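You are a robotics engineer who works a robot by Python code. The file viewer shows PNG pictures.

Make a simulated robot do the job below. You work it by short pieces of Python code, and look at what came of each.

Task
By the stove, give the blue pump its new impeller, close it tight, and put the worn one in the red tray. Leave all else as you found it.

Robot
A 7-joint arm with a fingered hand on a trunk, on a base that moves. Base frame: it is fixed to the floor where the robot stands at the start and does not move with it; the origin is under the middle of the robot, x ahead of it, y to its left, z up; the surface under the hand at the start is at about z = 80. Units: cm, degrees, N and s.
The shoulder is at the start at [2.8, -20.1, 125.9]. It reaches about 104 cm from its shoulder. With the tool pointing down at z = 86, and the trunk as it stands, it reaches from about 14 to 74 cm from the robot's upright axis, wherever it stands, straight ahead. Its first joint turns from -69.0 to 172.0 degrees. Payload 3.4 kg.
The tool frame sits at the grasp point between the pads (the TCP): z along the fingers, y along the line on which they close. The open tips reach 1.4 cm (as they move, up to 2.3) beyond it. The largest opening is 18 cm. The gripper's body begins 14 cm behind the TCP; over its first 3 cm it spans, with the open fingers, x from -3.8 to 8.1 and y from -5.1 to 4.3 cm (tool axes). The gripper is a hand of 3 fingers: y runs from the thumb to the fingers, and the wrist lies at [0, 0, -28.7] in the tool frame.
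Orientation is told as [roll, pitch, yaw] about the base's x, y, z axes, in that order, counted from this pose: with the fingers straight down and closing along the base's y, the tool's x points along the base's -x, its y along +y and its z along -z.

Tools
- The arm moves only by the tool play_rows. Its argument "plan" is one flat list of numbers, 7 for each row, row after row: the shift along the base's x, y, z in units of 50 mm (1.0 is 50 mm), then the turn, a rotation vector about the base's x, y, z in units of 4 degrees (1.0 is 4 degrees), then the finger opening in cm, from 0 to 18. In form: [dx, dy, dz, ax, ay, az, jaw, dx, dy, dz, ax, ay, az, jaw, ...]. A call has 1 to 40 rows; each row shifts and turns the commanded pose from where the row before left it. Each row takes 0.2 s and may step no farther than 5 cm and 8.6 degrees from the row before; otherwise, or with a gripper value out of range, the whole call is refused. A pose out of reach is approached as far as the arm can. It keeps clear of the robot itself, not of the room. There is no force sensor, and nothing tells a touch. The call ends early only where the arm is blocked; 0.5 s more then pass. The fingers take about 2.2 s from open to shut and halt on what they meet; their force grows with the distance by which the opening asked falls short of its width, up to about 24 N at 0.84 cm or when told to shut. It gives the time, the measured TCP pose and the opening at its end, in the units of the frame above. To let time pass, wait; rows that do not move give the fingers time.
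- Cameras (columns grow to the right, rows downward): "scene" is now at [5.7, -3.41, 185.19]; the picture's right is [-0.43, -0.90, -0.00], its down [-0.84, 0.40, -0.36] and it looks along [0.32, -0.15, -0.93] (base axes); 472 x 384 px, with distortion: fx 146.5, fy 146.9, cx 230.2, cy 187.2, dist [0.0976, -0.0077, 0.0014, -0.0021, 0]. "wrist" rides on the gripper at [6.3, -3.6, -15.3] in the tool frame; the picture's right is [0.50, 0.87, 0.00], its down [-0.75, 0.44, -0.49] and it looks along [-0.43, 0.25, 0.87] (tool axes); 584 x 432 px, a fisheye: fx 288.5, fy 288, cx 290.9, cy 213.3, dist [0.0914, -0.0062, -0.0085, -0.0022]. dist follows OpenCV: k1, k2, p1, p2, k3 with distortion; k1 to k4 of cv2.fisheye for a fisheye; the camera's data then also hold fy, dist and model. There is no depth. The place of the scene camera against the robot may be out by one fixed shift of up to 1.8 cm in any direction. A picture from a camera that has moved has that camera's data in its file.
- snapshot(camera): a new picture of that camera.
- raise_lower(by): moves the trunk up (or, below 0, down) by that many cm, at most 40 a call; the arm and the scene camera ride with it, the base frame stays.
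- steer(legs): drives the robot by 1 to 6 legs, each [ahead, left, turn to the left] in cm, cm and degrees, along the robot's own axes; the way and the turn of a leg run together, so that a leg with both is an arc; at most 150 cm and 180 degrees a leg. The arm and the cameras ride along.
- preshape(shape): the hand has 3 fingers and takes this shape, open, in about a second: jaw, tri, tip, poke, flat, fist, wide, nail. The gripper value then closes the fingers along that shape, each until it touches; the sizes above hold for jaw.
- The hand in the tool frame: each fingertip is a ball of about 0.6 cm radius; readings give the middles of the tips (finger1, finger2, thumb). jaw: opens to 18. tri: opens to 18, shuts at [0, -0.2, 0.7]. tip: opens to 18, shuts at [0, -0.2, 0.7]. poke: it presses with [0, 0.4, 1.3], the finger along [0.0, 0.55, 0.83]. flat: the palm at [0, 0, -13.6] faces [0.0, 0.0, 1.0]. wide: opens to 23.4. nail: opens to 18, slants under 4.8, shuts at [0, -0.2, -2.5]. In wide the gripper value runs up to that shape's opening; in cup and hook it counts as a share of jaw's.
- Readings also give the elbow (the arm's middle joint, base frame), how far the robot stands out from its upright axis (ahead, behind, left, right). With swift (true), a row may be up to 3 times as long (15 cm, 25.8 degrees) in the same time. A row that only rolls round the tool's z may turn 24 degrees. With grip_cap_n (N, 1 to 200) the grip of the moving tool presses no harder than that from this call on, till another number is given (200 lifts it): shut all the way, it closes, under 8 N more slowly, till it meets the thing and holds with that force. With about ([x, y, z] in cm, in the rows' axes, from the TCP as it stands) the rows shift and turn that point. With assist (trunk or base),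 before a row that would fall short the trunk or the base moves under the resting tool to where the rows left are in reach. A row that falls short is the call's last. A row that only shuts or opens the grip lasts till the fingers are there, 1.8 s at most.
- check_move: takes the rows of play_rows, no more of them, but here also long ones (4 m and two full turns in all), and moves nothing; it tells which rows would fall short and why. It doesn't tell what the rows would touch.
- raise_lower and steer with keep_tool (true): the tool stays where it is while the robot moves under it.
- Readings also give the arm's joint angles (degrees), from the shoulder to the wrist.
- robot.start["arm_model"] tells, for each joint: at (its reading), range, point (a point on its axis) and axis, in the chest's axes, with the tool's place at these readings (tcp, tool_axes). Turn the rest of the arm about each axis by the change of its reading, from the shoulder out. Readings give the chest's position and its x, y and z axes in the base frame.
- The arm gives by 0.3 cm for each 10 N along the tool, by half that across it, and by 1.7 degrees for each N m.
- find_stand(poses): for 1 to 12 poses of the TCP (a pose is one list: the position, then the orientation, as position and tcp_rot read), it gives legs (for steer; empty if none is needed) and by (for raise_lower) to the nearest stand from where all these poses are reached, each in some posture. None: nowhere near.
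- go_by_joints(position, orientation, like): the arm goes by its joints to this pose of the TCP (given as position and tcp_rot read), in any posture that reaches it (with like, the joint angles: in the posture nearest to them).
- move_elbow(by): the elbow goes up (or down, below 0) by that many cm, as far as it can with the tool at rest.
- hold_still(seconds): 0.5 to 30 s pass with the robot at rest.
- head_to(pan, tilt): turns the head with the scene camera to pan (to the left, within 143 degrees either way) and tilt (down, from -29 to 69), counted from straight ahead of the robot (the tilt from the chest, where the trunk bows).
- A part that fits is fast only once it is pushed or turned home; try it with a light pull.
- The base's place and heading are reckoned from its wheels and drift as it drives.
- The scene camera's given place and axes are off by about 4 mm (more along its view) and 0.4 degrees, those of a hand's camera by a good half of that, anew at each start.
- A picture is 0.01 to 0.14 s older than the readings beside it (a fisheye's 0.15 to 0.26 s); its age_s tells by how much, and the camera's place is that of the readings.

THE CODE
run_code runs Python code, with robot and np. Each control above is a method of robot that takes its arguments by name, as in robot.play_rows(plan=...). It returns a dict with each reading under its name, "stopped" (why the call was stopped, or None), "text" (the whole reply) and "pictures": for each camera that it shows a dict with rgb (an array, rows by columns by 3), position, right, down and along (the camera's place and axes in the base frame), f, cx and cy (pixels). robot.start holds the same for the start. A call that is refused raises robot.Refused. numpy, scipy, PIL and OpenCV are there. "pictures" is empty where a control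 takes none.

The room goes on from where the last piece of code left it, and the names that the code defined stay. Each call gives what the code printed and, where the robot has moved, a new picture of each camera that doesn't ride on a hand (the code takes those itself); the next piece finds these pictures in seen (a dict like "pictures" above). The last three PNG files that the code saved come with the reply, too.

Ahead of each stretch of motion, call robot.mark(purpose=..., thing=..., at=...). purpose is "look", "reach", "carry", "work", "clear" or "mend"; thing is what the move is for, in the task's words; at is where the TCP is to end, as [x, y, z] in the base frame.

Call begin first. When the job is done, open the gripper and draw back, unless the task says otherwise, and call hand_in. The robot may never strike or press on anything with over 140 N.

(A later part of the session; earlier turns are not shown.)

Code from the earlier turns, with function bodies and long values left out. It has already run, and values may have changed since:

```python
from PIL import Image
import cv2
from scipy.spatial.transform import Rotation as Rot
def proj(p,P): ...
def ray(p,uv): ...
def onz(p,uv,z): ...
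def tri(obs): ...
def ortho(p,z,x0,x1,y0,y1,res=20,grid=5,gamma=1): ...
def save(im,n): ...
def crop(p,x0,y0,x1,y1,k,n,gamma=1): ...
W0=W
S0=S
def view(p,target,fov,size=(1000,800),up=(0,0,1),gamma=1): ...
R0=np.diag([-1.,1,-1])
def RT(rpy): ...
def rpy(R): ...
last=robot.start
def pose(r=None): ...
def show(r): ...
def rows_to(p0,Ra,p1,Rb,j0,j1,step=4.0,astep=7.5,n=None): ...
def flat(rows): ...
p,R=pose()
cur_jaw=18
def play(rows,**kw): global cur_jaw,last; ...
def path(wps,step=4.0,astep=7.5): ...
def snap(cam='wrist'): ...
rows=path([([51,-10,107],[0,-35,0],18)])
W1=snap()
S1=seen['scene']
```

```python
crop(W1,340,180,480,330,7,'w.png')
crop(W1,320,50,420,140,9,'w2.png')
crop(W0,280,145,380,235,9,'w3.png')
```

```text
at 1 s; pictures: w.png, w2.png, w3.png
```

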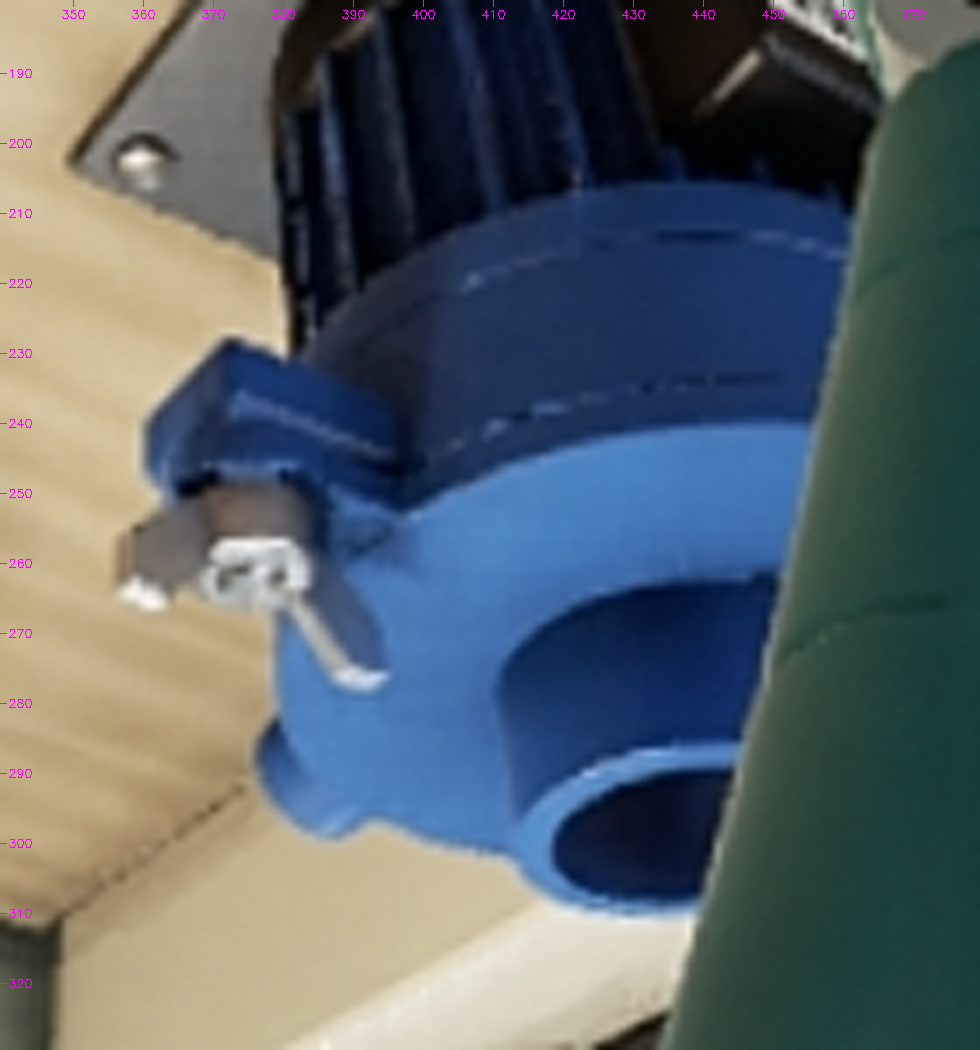

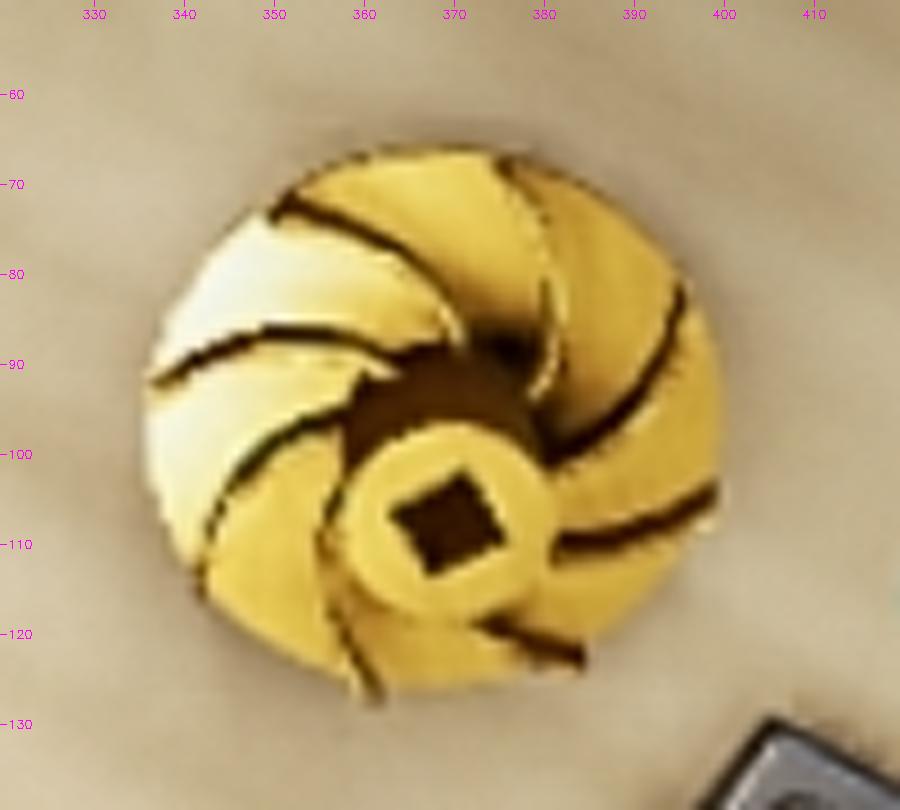

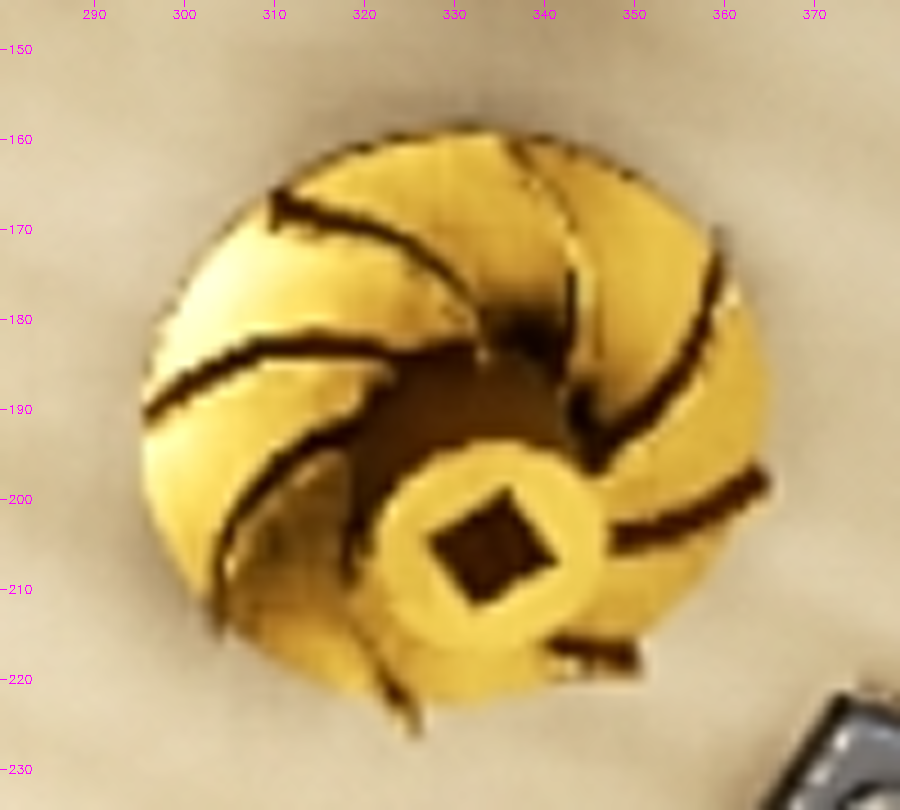

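```python
print('imp',tri([(W0,(334.3,205.2)),(W1,(369.4,107.5))]))
print('nut',tri([(W0,(362,383)),(W1,(376,261))]))
print('wingR',tri([(W0,(344,392)),(W1,(360,264.5))]))
print('wingL',tri([(W0,(381,396.5)),(W1,(391,276.5))]))
print('plate corner',tri([(W0,(373,221.5)),(W1,(405.5,129.5))]))
print('plate corner2',tri([(W0,(318.5,303.5)),(W1,(349.3,202))]))
print('boss',tri([(S0,(178.3,181.7)),(W1,(438,297.5))]))
am=robot.start['arm_model']
def fk(q,r):
    C=np.array(r['chest axes']).T; c=np.array(r['chest position'])
    T=np.eye(4);pts=[]
    for i in range(7):
        a=np.array(am['axis'][i]);P=np.array(am['point'][i])
        pts.append(T[:3,:3]@P+T[:3,3])
        M=np.eye(4);M[:3,:3]=Rot.from_rotvec(a/np.linalg.norm(a)*np.radians(q[i]-am['at'][i])).as_matrix();M[:3,3]=P-M[:3,:3]@P;T=T@M
    tcp=T[:3,:3]@np.array(am['tcp'])+T[:3,3];Rt=T[:3,:3]@np.array(am['tool_axes']).T
    return C@tcp+c,C@Rt,np.array(pts)@C.T+c
print(fk(last['joint angles'],last))
from scipy.optimize import least_squares
def ik(pt,Rt,r,q0,wq=0.02):
    lo=np.array(am['range'])[:,0];hi=np.array(am['range'])[:,1]
    def f(q):
        p,R,_=fk(q,r); return np.r_[(p-pt)*10,Rot.from_matrix(R@Rt.T).as_rotvec(degrees=True)*5,wq*(q-q0)[:6]]
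    s=least_squares(f,np.clip(q0,lo+1,hi-1),bounds=(lo,hi)); return s.x,np.abs(s.fun[:6]).max()
for dy,dz in [(15,0),(15,10),(20,10),(20,15)]:
    r=dict(last); r['chest position']=np.array(last['chest position'])+[-2,dy,dz]
    print(dy,dz)
    for t in [(53.8,2.6,96),(52,17.5,96),(53,10,108),(45,-5,82),(50,-25,82),(62,-23,86),(60,-8,83)]:
        q,e=ik(np.array(t),RT([0,0,90]),r,np.array(robot.start['joint angles'])-[0,0,0,0,0,0,90]);print('  ',t,q.round(),round(e,1),fk(q,r)[2][3].round())
```

```text
imp (array([46.50998023, -3.87193306, 81.3056758 ]), [array([-1. ,  0.7]), array([ 0.9, -0.5])])
nut (array([54.02384051,  2.32588524, 95.21594737]), [array([-0.9,  0.3]), array([ 0.8, -0.2])])
wingR (array([54.48515648,  0.62239338, 96.16411756]), [array([-0.6,  0.2]), array([ 0.5, -0.1])])
wingL (array([54.22395293,  4.50998054, 96.04949926]), [array([-0.9,  0.3]), array([ 0.8, -0.2])])
plate corner (array([47.28416043,  2.99383165, 77.81024284]), [array([-0.9,  0.7]), array([ 0.9, -0.6])])
plate corner2 (array([61.82483001,  4.44846811, 78.50383365]), [array([-0.7,  0.2]), array([ 0.6, -0.1])])
boss (array([53.99236033, 10.96832089, 96.64785943]), [array([0.1, 0.6]), array([-2.9,  2.2])])
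(array([ 47.09505395,  -9.95987178, 100.13034002]), array([[-9.46706510e-01, -9.44147288e-04,  3.22331011e-01],
       [-2.55719809e-03,  1.00001296e+00, -4.61446927e-03],
       [-3.22345647e-01, -5.20577637e-03, -9.46625573e-01]]), array([[  2.733516  , -12.539992  , 126.052632  ],
       [  2.73480939, -20.03008796, 126.05878712],
       [ 10.82342888, -27.7027274 , 123.04525443],
       [ 31.98764033, -43.49200744, 116.86520196],
       [ 37.85563171, -33.97448711, 120.66381001],
       [ 37.83602771,  -9.82788476, 127.31401584],
       [ 39.61538343,  -9.85596686, 122.11656566]]))
15 0
   (53.8, 2.6, 96) [  67.   33.  -54.   88. -113.  110.   44.] 0.0 [ 32. -24. 114.]
   (52, 17.5, 96) [  70.   16.  -59.   83. -115.  110.   57.] 0.0 [ 37. -13. 114.]
   (53, 10, 108) [  83.   24.  -60.   83. -102.  115.   54.] 0.0 [ 37. -18. 122.]
   (45, -5, 82) [  49.   49.  -56.  102. -116.   95.   44.] 0.0 [ 22. -32. 109.]
   (50, -25, 82) [  47.   62.  -49.   84. -109.   88.   15.] 0.0 [ 17. -38. 113.]
   (62, -23, 86) [  62.   45.  -50.   59. -117.   94.    6.] 0.0 [ 27. -30. 114.]
   (60, -8, 83) [  59.   37.  -54.   70. -119.   95.   24.] 0.0 [ 29. -26. 110.]
15 10
   (53.8, 2.6, 96) [  59.   33.  -57.   86. -118.  101.   42.] 0.0 [ 30. -24. 120.]
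   (52, 17.5, 96) [  62.   16.  -62.   80. -121.  102.   54.] 0.0 [ 34. -13. 119.]
   (53, 10, 108) [  70.   24.  -56.   86. -113.  112.   52.] 0.0 [ 35. -18. 125.]
   (45, -5, 82) [  43.   46.  -59.   94. -122.   85.   41.] 0.0 [ 21. -31. 116.]
   (50, -25, 82) [  41.   57.  -51.   75. -113.   78.   12.] 0.0 [ 17. -36. 119.]
   (62, -23, 86) [  56.   41.  -51.   51. -119.   84.    2.] 0.0 [ 27. -28. 120.]
   (60, -8, 83) [  53.   33.  -55.   62. -123.   85.   20.] 0.0 [ 28. -24. 117.]
20 10
   (53.8, 2.6, 96) [  58.   38.  -55.   87. -117.  100.   38.] 0.0 [ 28. -22. 120.]
   (52, 17.5, 96) [  61.   23.  -60.   85. -120.  102.   51.] 0.0 [ 33. -12. 119.]
   (53, 10, 108) [  69.   30.  -54.   89. -111.  112.   48.] 0.0 [ 33. -17. 125.]
   (45, -5, 82) [  41.   51.  -57.   94. -120.   82.   35.] 0.0 [ 19. -28. 117.]
   (50, -25, 82) [  40.   59.  -50.   70. -111.   76.    5.] 0.0 [ 16. -32. 120.]
   (62, -23, 86) [  57.   42.  -50.   45. -118.   83.   -4.] 0.0 [ 27. -24. 121.]
   (60, -8, 83) [  53.   37.  -54.   60. -121.   84.   15.] 0.0 [ 27. -21. 117.]
20 15
   (53.8, 2.6, 96) [  54.   38.  -56.   84. -119.   95.   36.] 0.0 [ 27. -21. 123.]
   (52, 17.5, 96) [  58.   22.  -62.   82. -123.   97.   50.] 0.0 [ 32. -12. 122.]
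   (53, 10, 108) [  65.   31.  -56.   88. -114.  108.   47.] 0.0 [ 32. -18. 127.]
   (45, -5, 82) [  38.   49.  -58.   88. -122.   78.   33.] 0.0 [ 19. -27. 120.]
   (50, -25, 82) [  38.   55.  -50.   64. -113.   72.    2.] 0.0 [ 17. -30. 123.]
   (62, -23, 86) [  56.   39.  -50.   37. -119.   77.   -8.] 0.0 [ 28. -22. 124.]
   (60, -8, 83) [  51.   34.  -54.   54. -122.   78.   13.] 0.0 [ 27. -19. 121.]
at 1 s; pictures: none, as the robot has not moved
```

```python
robot.mark(purpose='reach',thing='blue pump',at=[44.5,6.5,109.8])
last=robot.steer(legs=[[-2.5,17,0]]); print(last['text'])
if not last['stopped']:
    last=robot.raise_lower(by=10); print(last['text'])
W2=snap()
save(cv2.resize(W2['rgb'],None,fx=2,fy=2,interpolation=cv2.INTER_CUBIC),'w.png')
```

```text
t: 3.5
position: [44.85, 6.97, 99.8]
tcp_rot: [-0.1, -18.5, 0.2]
gripper_width: 17.98
shape: jaw
fingertips: [[8.27, 4.8, 0.7], [-8.31, 4.77, 0.72], [0.06, -9.54, 0.77]]
joint angles: [71.1, 41.5, -60.4, 121.6, -114.2, 105.5, 159.1]
elbow: [29.65, -26.41, 116.77]
trunk travel left (down, up): [-36.7, 17.6]
robot x, y, heading: [-2.35, 16.82, 0.3]
stands out: [56.6, 27.4, 26.4, 52.0]
chest position: [-1.44, 16.76, 125.96]
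chest axes: [[0.9995, 0.0027, -0.0304], [-0.0026, 1.0, 0.0034], [0.0304, -0.0033, 0.9995]]
head pan, tilt: [-25.5, 68.8]
t: 5.2
position: [44.9, 6.92, 109.69]
tcp_rot: [0.0, -18.5, 0.1]
gripper_width: 17.98
shape: jaw
fingertips: [[8.27, 4.8, 0.7], [-8.31, 4.77, 0.72], [0.06, -9.54, 0.77]]
joint angles: [62.0, 38.0, -50.8, 120.8, -119.1, 111.7, 154.4]
elbow: [28.56, -24.82, 122.69]
trunk travel left (down, up): [-46.7, 7.6]
robot x, y, heading: [-2.75, 17.07, -0.0]
stands out: [56.5, 27.4, 26.3, 50.6]
chest position: [-2.12, 16.59, 136.03]
chest axes: [[1.0, 0.0026, -0.0057], [-0.0025, 1.0, 0.0039], [0.0057, -0.0038, 1.0]]
head pan, tilt: [-25.5, 68.8]
at 5 s; pictures: scene, w.png
```

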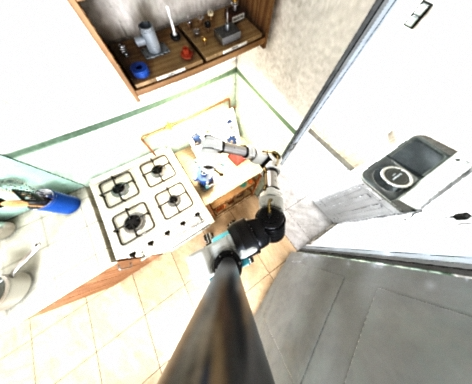

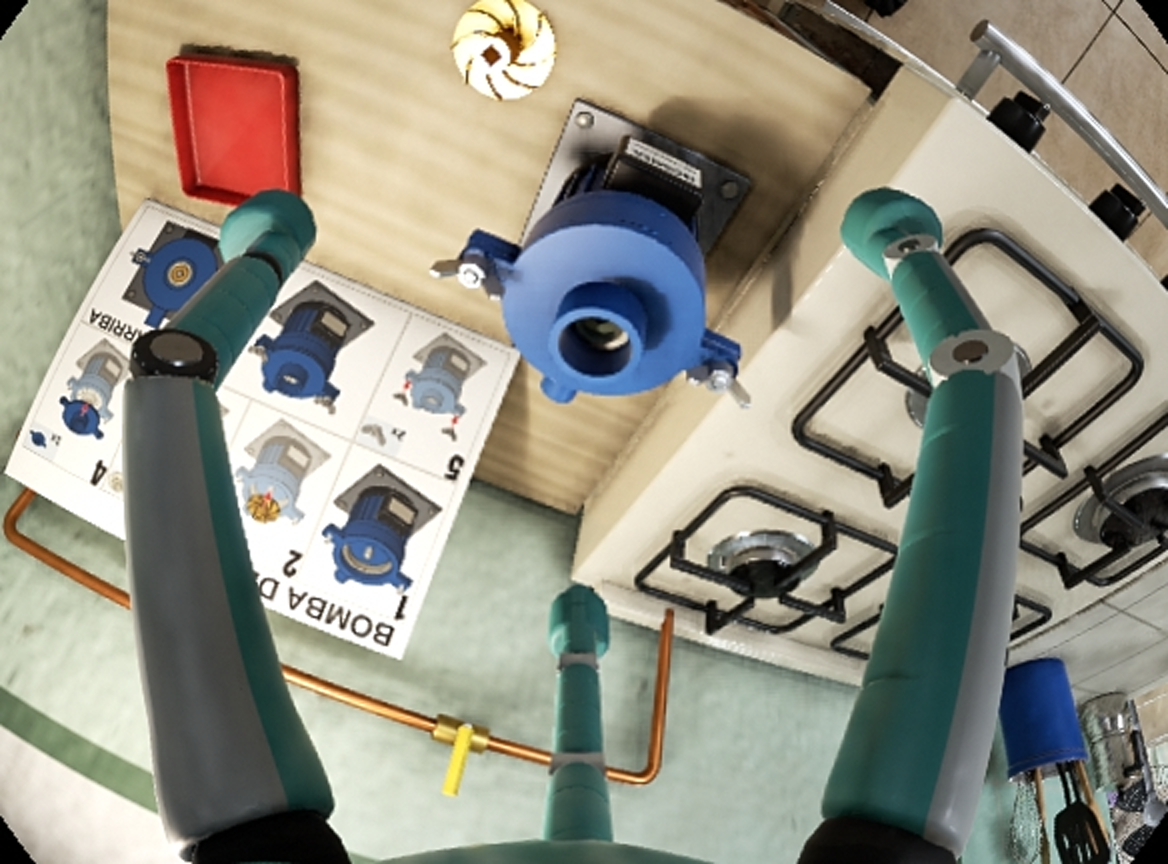

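```python
crop(W2,205,100,275,165,14,'w.png')
crop(W2,325,150,395,215,14,'w2.png')
save(ortho(W2,95.2,44,64,-3,25,res=40,grid=2),'w3.png')
```

```text
at 5 s; pictures: w.png, w2.png, w3.png
```

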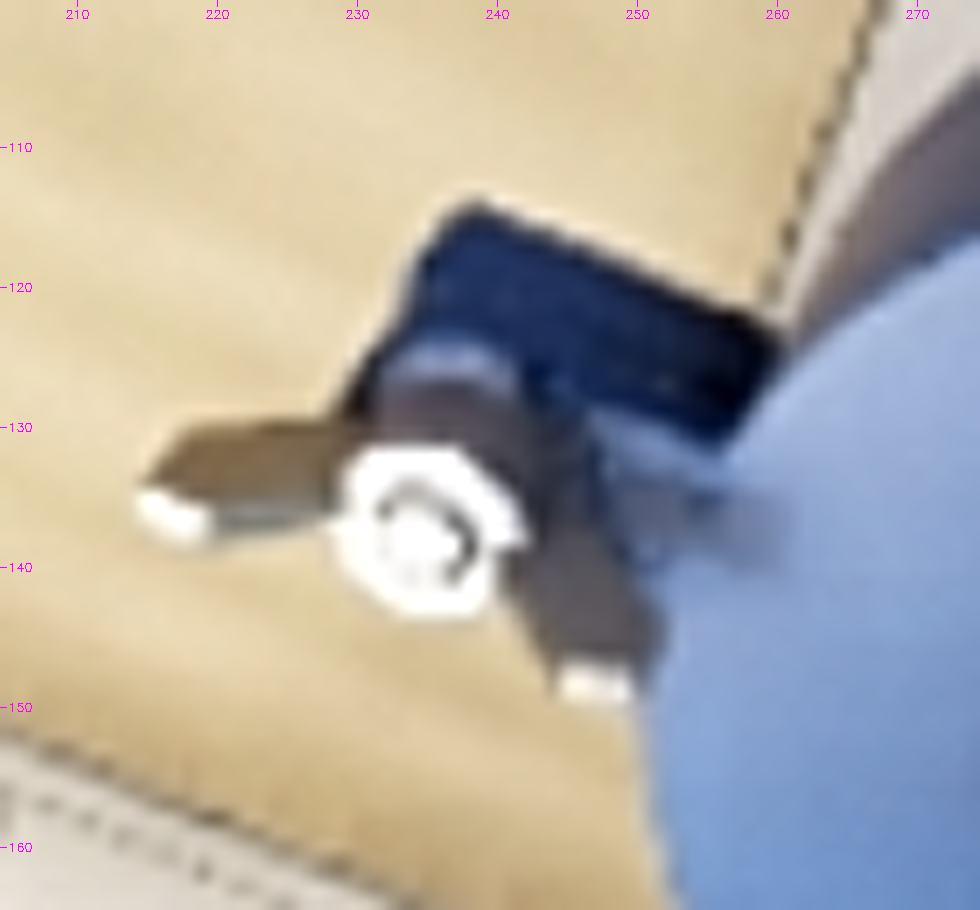

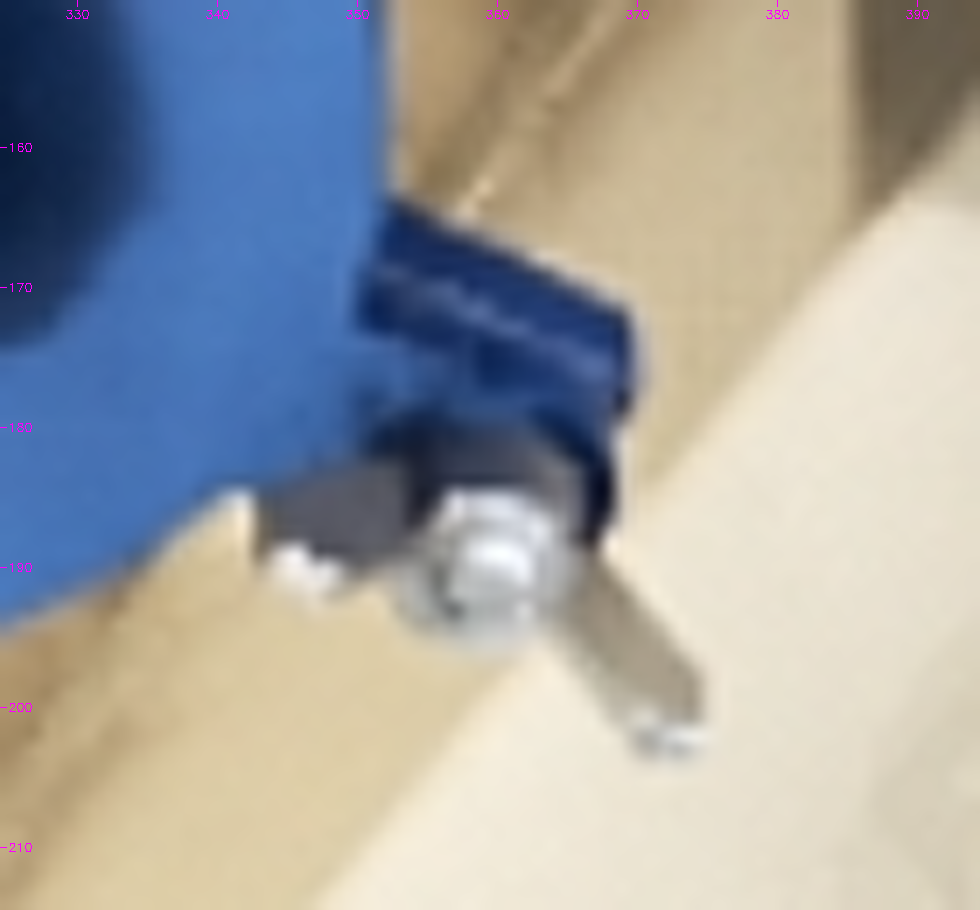

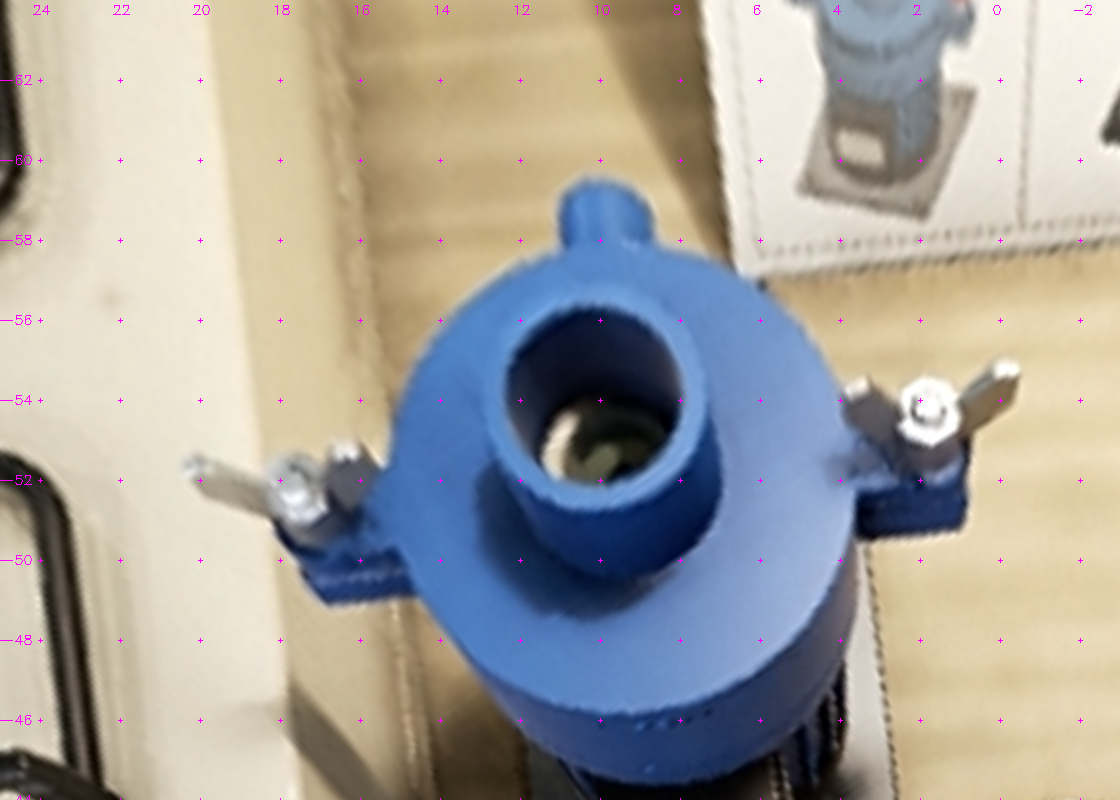

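```python
rows=path([([53.7,1.8,101],[0,0,-22.3],4.5)],step=2.5,astep=5)
print(robot.check_move(plan=flat(rows))['text'])
p,R=pose()
r2=rows_to(p,R,[53.7,1.8,96],RT([0,0,-22.3]),18,4.5); print(robot.check_move(plan=flat(r2))['text'])
q,e=ik(np.array([53.7,1.8,101]),RT([0,0,-22.3]),last,np.array(last['joint angles']));print(q,e)
```

```text
every row is in reach
fingertips at the last pose, as now bent (base frame): [[47.7, 9.6, 100.5], [63.1, 3.3, 100.5], [49.9, -6.9, 100.5]]
every row is in reach
fingertips at the last pose, as now bent (base frame): [[47.7, 9.6, 95.5], [63.0, 3.3, 95.5], [49.9, -6.9, 95.5]]
[  58.5579219    33.89610284  -49.17562595   85.88105699 -118.73398369
  107.66319207  150.4238553 ] 0.0031713871821636985
at 5 s; pictures: scene
```

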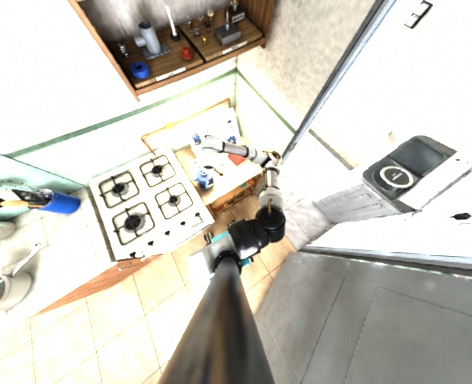

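```python
robot.mark(purpose='reach',thing='right wing nut of the blue pump',at=[53.7,1.8,101])
rows=path([([53.7,1.8,101],[0,0,-22.3],4.0)],step=1.6,astep=5)
play(rows)
W3=snap()
save(cv2.resize(W3['rgb'],None,fx=2,fy=2,interpolation=cv2.INTER_CUBIC),'w.png')
crop(W3,220,130,370,270,7,'w2.png')
```

```text
t 8.4 pos [53.57, 2.1, 101.16] rot [-0.2, -0.1, -22.1] w 3.89 stop None
 q [63.4, 36.0, -57.1, 86.7, -113.5, 104.1, 153.8] elbow [29.65, -23.2, 122.85] tips [[2.27, 1.29, 0.8], [-2.29, 1.33, 0.83], [-0.02, -2.61, 0.76]]
at 8 s; pictures: scene, w.png, w2.png
```

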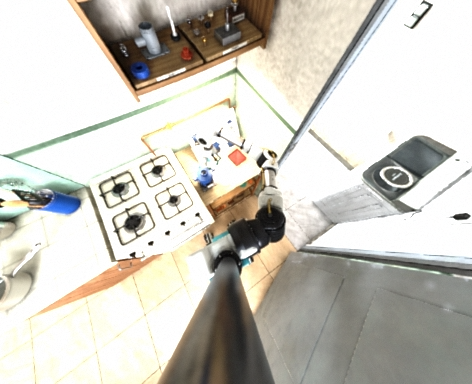

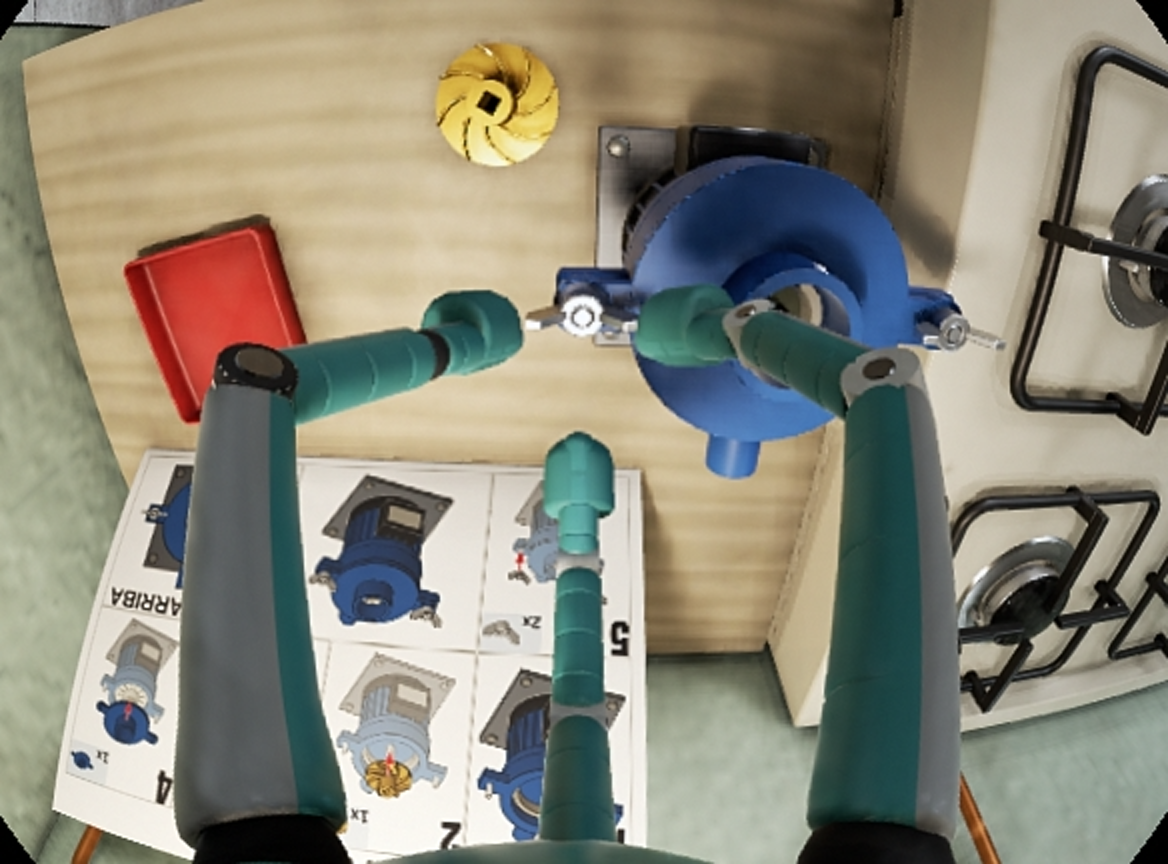

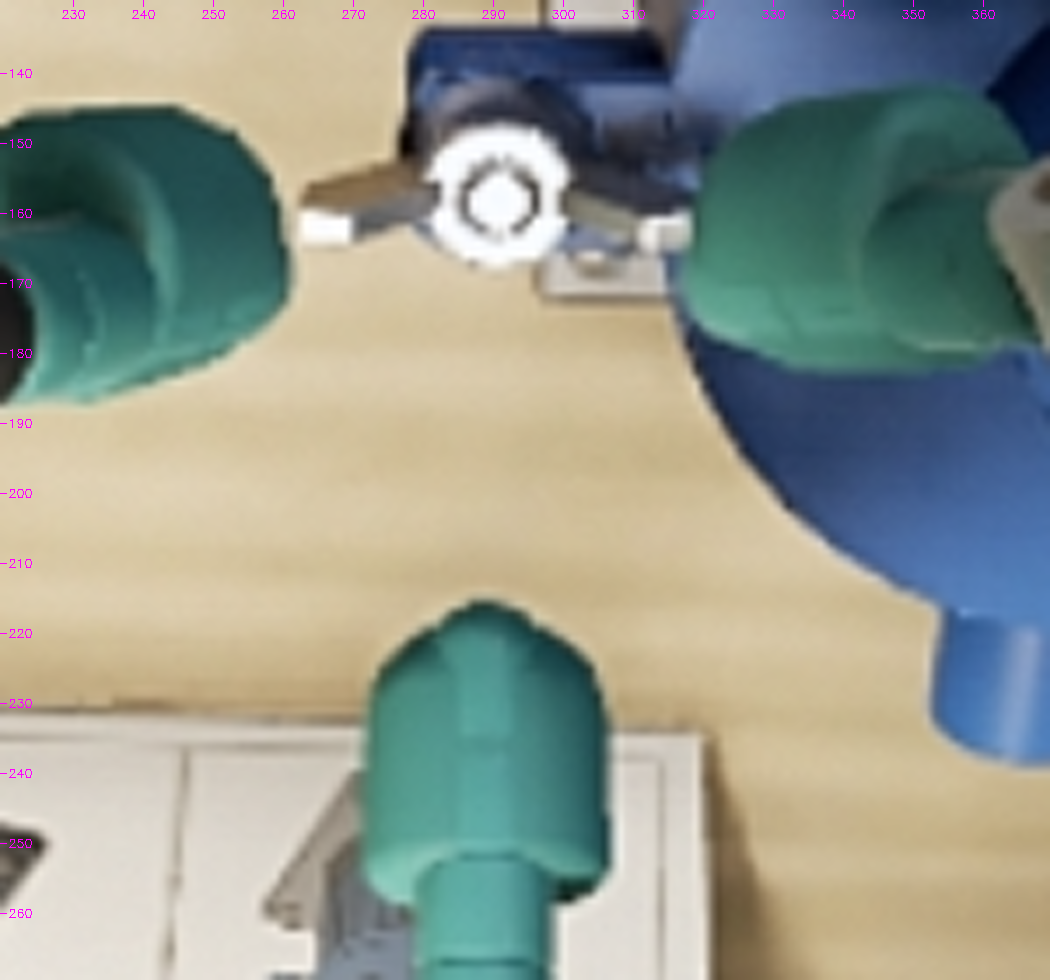

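```python
print('nutR',tri([(W2,(235,137.7)),(W3,(290.8,158.3))]))
print('wingR',tri([(W2,(217,136.3)),(W3,(266,162.2))]))
print('wingL',tri([(W2,(247,148.3)),(W3,(314.5,162.6))]))
print('nutL',tri([(W2,(359.5,190)),(W3,(476.5,166))]))
print('imp',tri([(W2,(245.7,27.5)),(W3,(244.5,51.3))]))
print('plate',tri([(W2,(288.5,49.5)),(W3,(299.5,63.5))]))
p,R=pose()
tips=np.array(last['fingertips'])@R.T+p
print(proj(W3,tips))
save(ortho(W3,95.2,44,64,-3,25,res=40,grid=2),'w3.png')
crop(W3,440,130,520,200,12,'w.png')
```

```text
nutR (array([53.16896262,  1.92056424, 96.0293372 ]), [array([0.5, 0.4]), array([-0.8, -0.3])])
wingR (array([53.35943962,  0.16829671, 97.04148383]), [array([0.5, 0.4]), array([-1. , -0.3])])
wingL (array([52.90179588,  3.60107804, 97.07831673]), [array([0.3, 0.3]), array([-0.5, -0.3])])
nutL (array([51.24711165, 17.23473173, 95.95505598]), [array([0. , 0.2]), array([-0.2, -0.2])])
imp (array([45.86983709, -4.16974473, 83.02922489]), [array([0.4, 0.3]), array([-0.6, -0.1])])
plate (array([46.47643129,  2.03767652, 80.4396363 ]), [array([0. , 0.1]), array([-0., -0.])])
[[329.55165046 167.02603976]
 [291.62703296 223.80540668]
 [253.25651752 167.81566082]]
at 8 s; pictures: w3.png, w.png
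```

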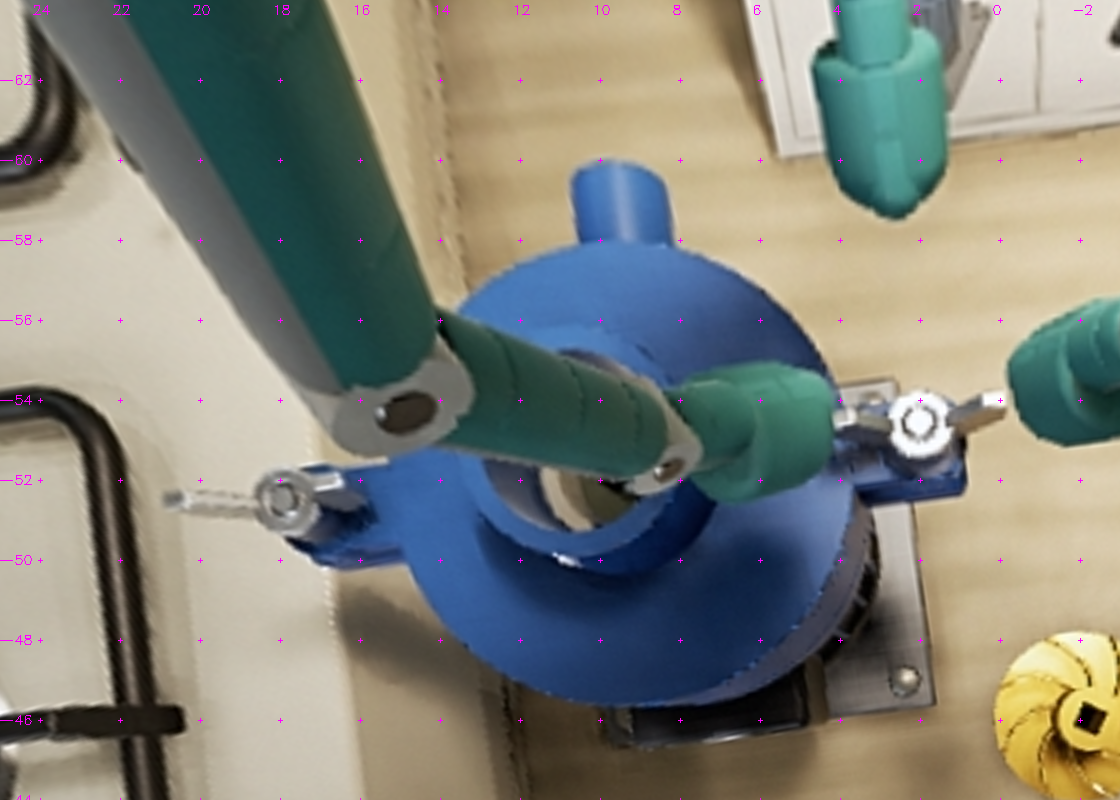

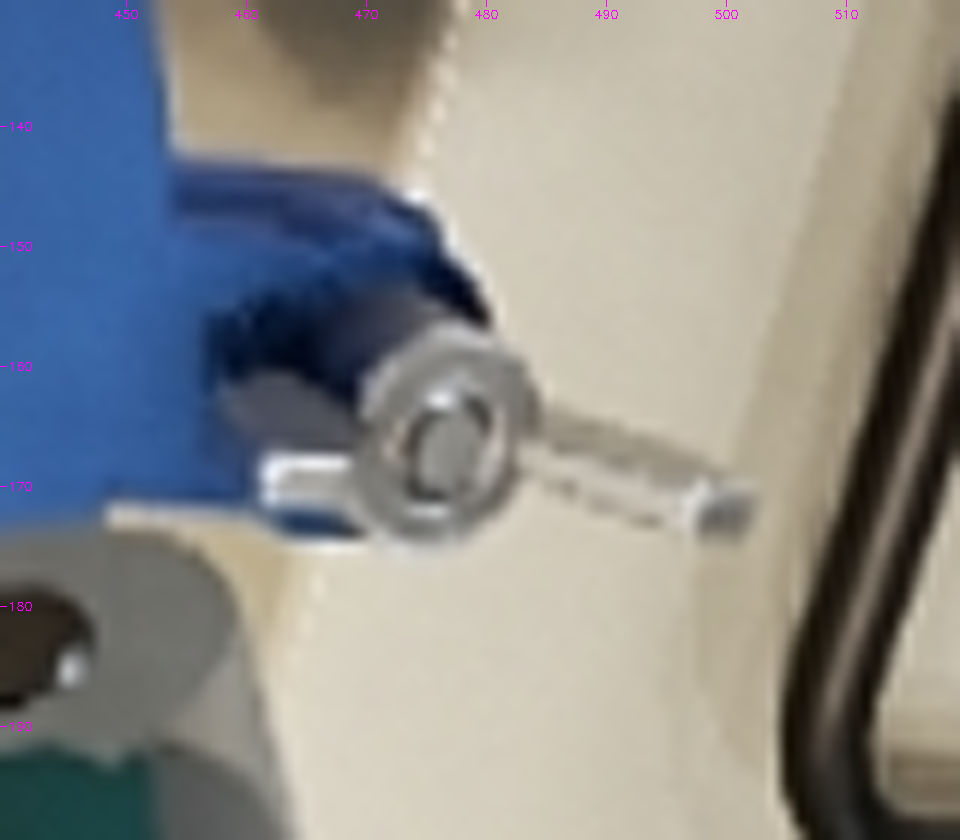

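```python
robot.mark(purpose='reach',thing='right wing nut of the blue pump',at=[53.15,2.05,96.7])
play(path([([53.15,2.05,98.5],[0,0,-22.3],4.0),([53.15,2.05,96.7],[0,0,-22.3],4.0)],step=1.5))
W4=snap()
def overlay(p,x0,y0,x1,y1,k,n,pts=(),circles=(),gamma=1):
    crop(p,x0,y0,x1,y1,k,n,gamma); im=np.array(Image.open(n))
    for P in pts:
        u=(proj(p,P)[0]-[x0,y0]+.5)*k; cv2.drawMarker(im,(int(u[0]),int(u[1])),(255,0,0),cv2.MARKER_CROSS,12,1)
    for c,r in circles:
        a=np.linspace(0,2*np.pi,60);P=np.array(c)+r*np.c_[np.cos(a),np.sin(a),0*a]
        u=(proj(p,P)-[x0,y0]+.5)*k
        for x in u: cv2.circle(im,(int(x[0]),int(x[1])),1,(255,0,0),-1)
    save(im,n)
p,R=pose(); tips=np.array(last['fingertips'])@R.T+p
overlay(W4,220,125,370,265,7,'w2.png',pts=list(tips)+[[p[0],p[1],96.0]])
save(cv2.resize(W4['rgb'],None,fx=2,fy=2,interpolation=cv2.INTER_CUBIC),'w.png')
```

```text
t 9.6 pos [53.04, 1.99, 97.01] rot [0.3, 0.1, -22.6] w 3.89 stop None
 q [59.7, 36.5, -58.1, 86.6, -115.3, 100.0, 153.6] elbow [28.38, -23.67, 121.22] tips [[2.27, 1.29, 0.8], [-2.29, 1.33, 0.83], [-0.02, -2.61, 0.76]]
at 10 s; pictures: scene, w2.png, w.png
```

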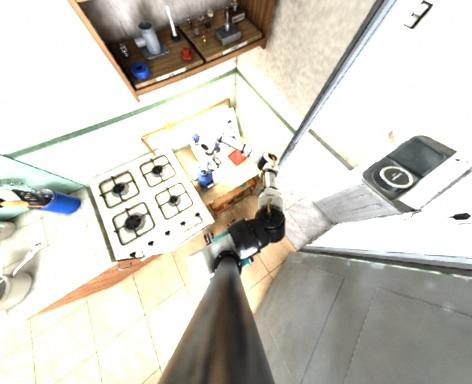

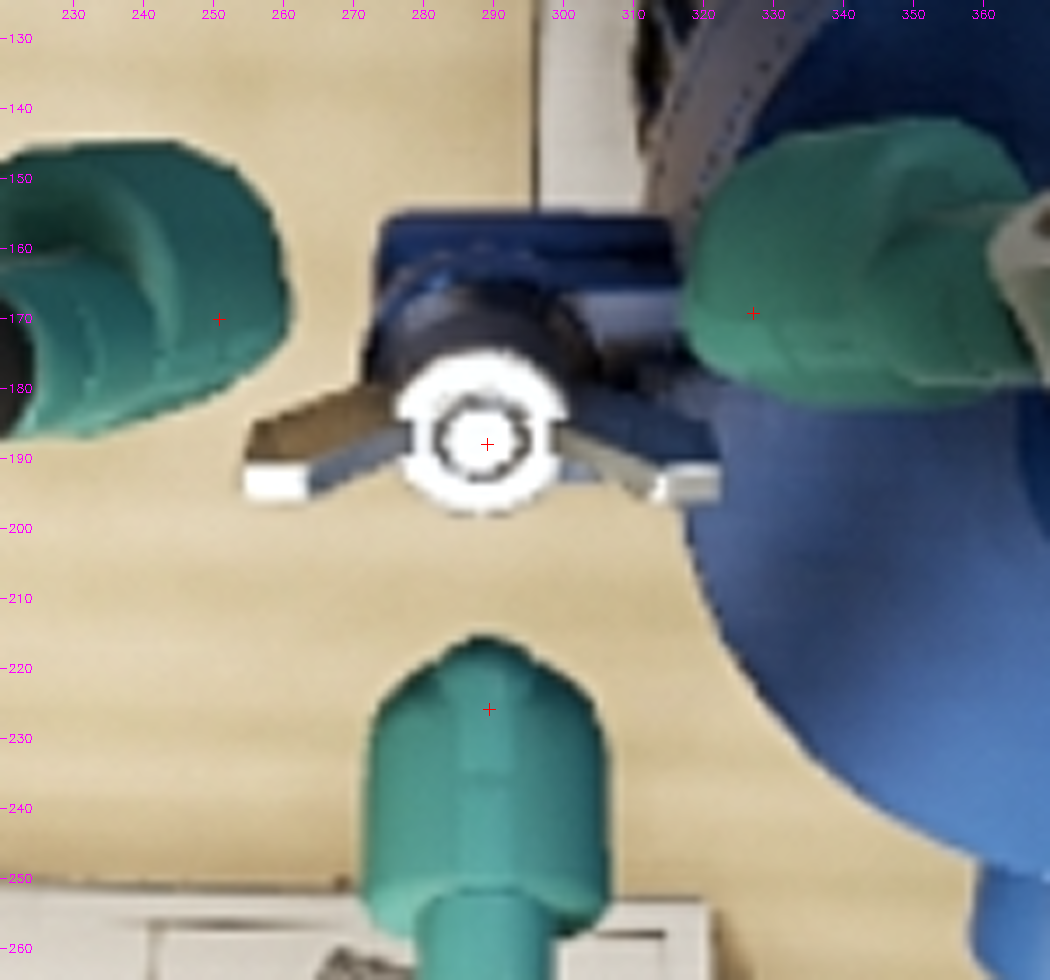

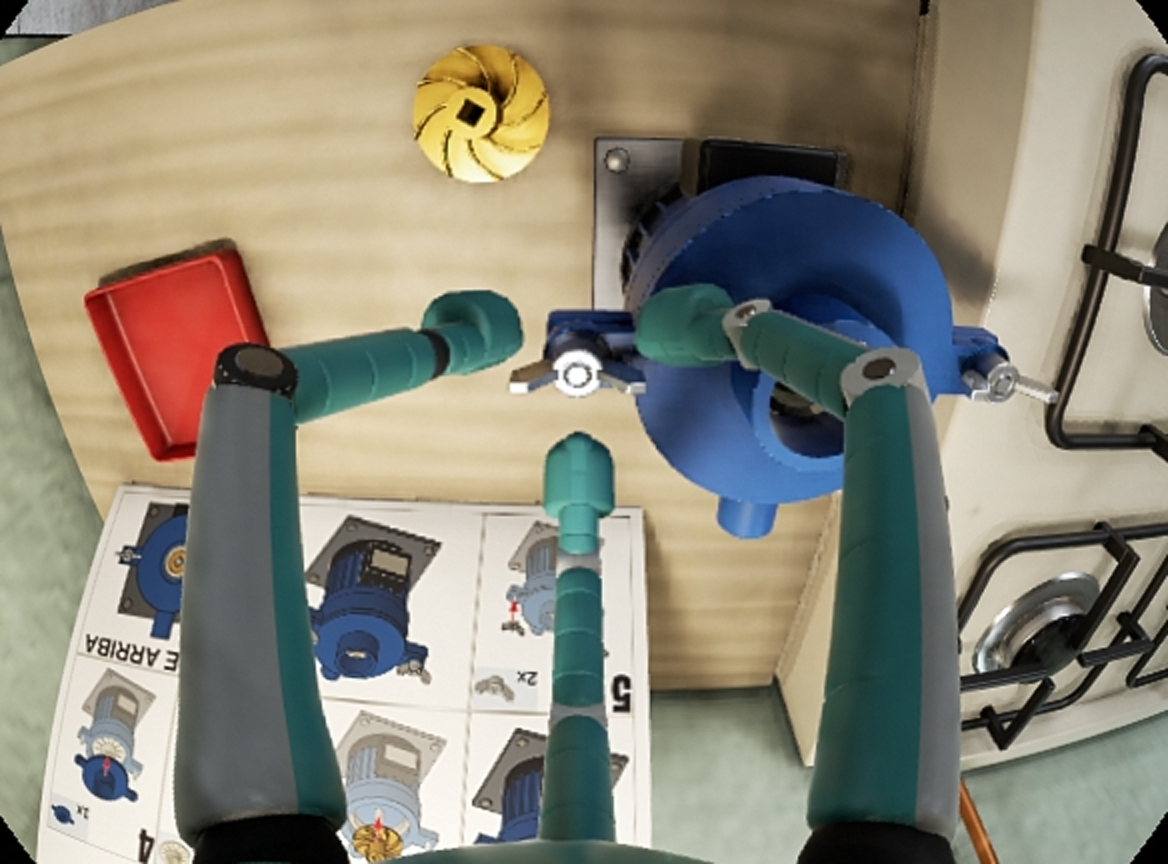

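```python
r=robot.snapshot(camera='wrist'); print(r['text'])
def camR(p): return np.array([p['right'],p['down'],p['along']]).T
for Wn,pp,oo in [(W0,[43.03,-10.95,91.97],[.1,0,0]),(W1,[47.25,-10.34,99.8],[-.1,-18.6,0]),(W2,[44.9,6.92,109.69],[0,-18.5,.1]),(W3,[53.57,2.1,101.16],[-.2,-.1,-22.1]),(W4,[53.04,1.99,97.01],[.3,.1,-22.6]),(r['pictures']['wrist'],[53.04,1.99,97.01],[.3,.1,-22.6])]:
    R=RT(oo); print((R.T@(Wn['position']-pp)).round(2),(R.T@camR(Wn)).T.round(4).tolist())
print('nutR',tri([(W2,(235,137.7)),(W3,(290.8,158.3)),(W4,(288.4,186.8))]))
print('wingR',tri([(W2,(217,136.3)),(W3,(266,162.2)),(W4,(258.8,193.2))]))
print('wingL',tri([(W2,(247,148.3)),(W3,(314.5,162.6)),(W4,(317.8,193.4))]))
```

```text
taken
[  6.28  -3.59 -15.27] [[0.5008, 0.8655, 0.0002], [-0.7535, 0.4361, -0.4918], [-0.4258, 0.2462, 0.8706]]
[  6.23  -3.65 -15.41] [[0.4996, 0.8662, -0.0009], [-0.7538, 0.4343, -0.493], [-0.4268, 0.247, 0.87]]
[  6.48  -3.7  -15.41] [[0.4998, 0.8661, 0.0009], [-0.754, 0.4355, -0.4916], [-0.4262, 0.245, 0.8708]]
[  6.26  -3.7  -15.29] [[0.5001, 0.866, -0.0018], [-0.7539, 0.4343, -0.4928], [-0.426, 0.2479, 0.8701]]
[  6.43  -3.57 -15.25] [[0.4997, 0.8661, 0.0011], [-0.7544, 0.4359, -0.4907], [-0.4256, 0.2445, 0.8713]]
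[  6.43  -3.57 -15.25] [[0.4997, 0.8661, 0.0011], [-0.7544, 0.4359, -0.4907], [-0.4256, 0.2445, 0.8713]]
nutR (array([53.04585319,  1.92461146, 96.13018471]), [array([0.6, 0.1]), array([-0.6, -1.5]), array([-0.3,  2. ])])
wingR (array([53.231625  ,  0.19118993, 97.13143729]), [array([0.8, 0.1]), array([-0.6, -1.5]), array([-0.7,  2.3])])
wingL (array([52.77427092,  3.60193582, 97.18396762]), [array([0.5, 0. ]), array([-0.1, -1.5]), array([-0.6,  2.1])])
at 10 s; pictures: none, as the robot has not moved
```

```python
def row(d=(0,0,0),a=(0,0,0),j=None): return [*(np.array(d,float)/5),*(np.array(a,float)/4),cur_jaw if j is None else j]
robot.mark(purpose='reach',thing='right wing nut of the blue pump',at=[53.05,2.0,96.65])
play([row((0,0,-0.35),j=4.0),row(j=0)])
W5=snap()
crop(W5,220,125,370,265,7,'w2.png')
```

```text
t 11.2 pos [52.91, 1.89, 96.44] rot [0.2, 0.1, -22.6] w 1.25 stop None
 q [59.4, 36.4, -58.3, 86.4, -115.5, 99.6, 153.5] elbow [28.89, -23.53, 121.03] tips [[0.93, 0.58, 0.66], [-1.05, 0.55, 0.62], [-0.02, -1.15, 0.64]]
at 11 s; pictures: scene, w2.png
```

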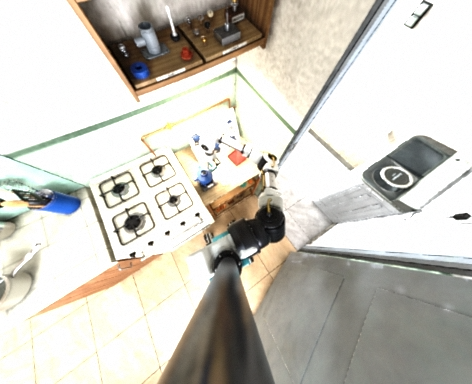

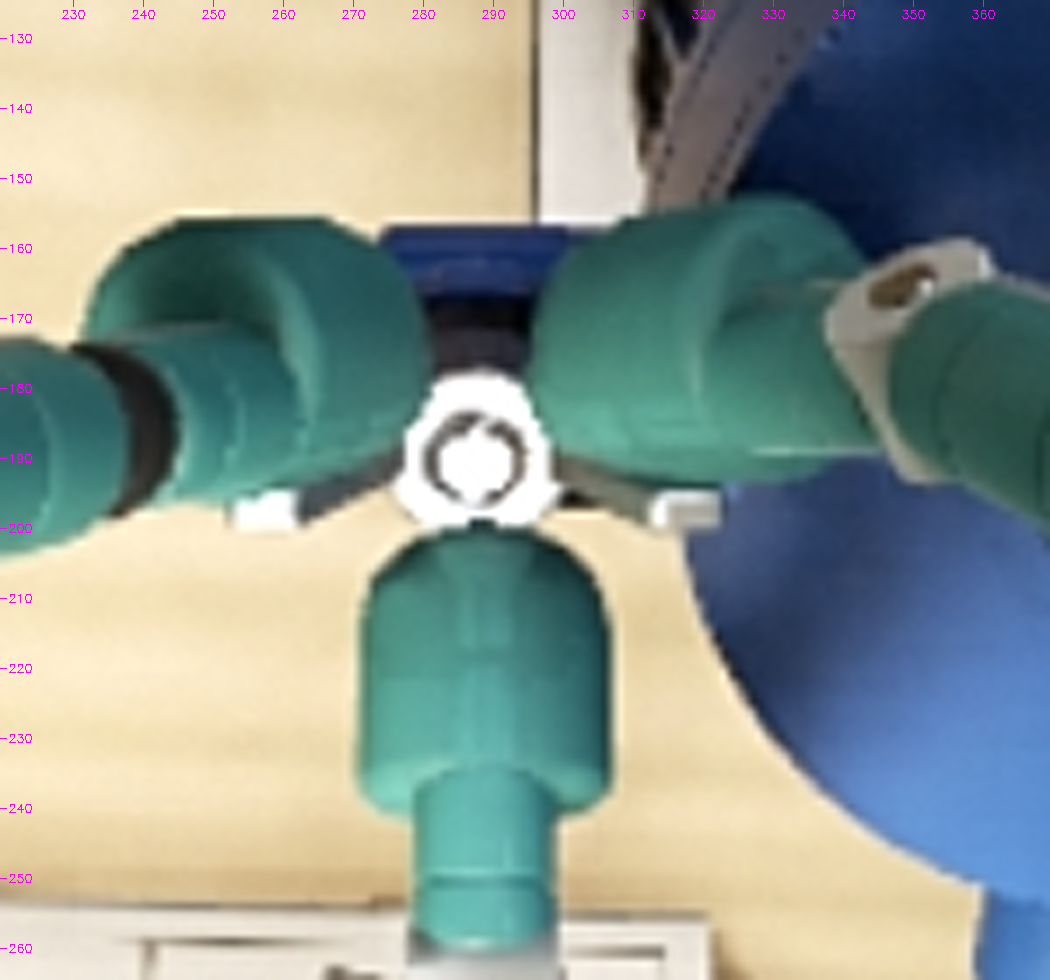

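```python
robot.mark(purpose='work',thing='right wing nut of the blue pump',at=[53.0,1.95,96.6])
play([row(a=(0,0,a),j=0) for a in (6,8,8,8,15,15,20,20,20)])
W6=snap()
crop(W6,220,125,370,265,7,'w2.png')
save(cv2.resize(W6['rgb'],None,fx=2,fy=2,interpolation=cv2.INTER_CUBIC),'w.png')
```

```text
t 13.8 pos [53.22, 2.68, 96.33] rot [0.1, -0.3, 98.1] w 0.86 stop None
 q [66.7, 38.4, -70.0, 85.5, -108.5, 92.9, 35.5] elbow [29.56, -24.46, 124.35] tips [[0.49, -1.32, 0.08], [0.22, 1.19, 0.37], [0.04, -0.7, 0.53]]
at 14 s; pictures: scene, w2.png, w.png
```

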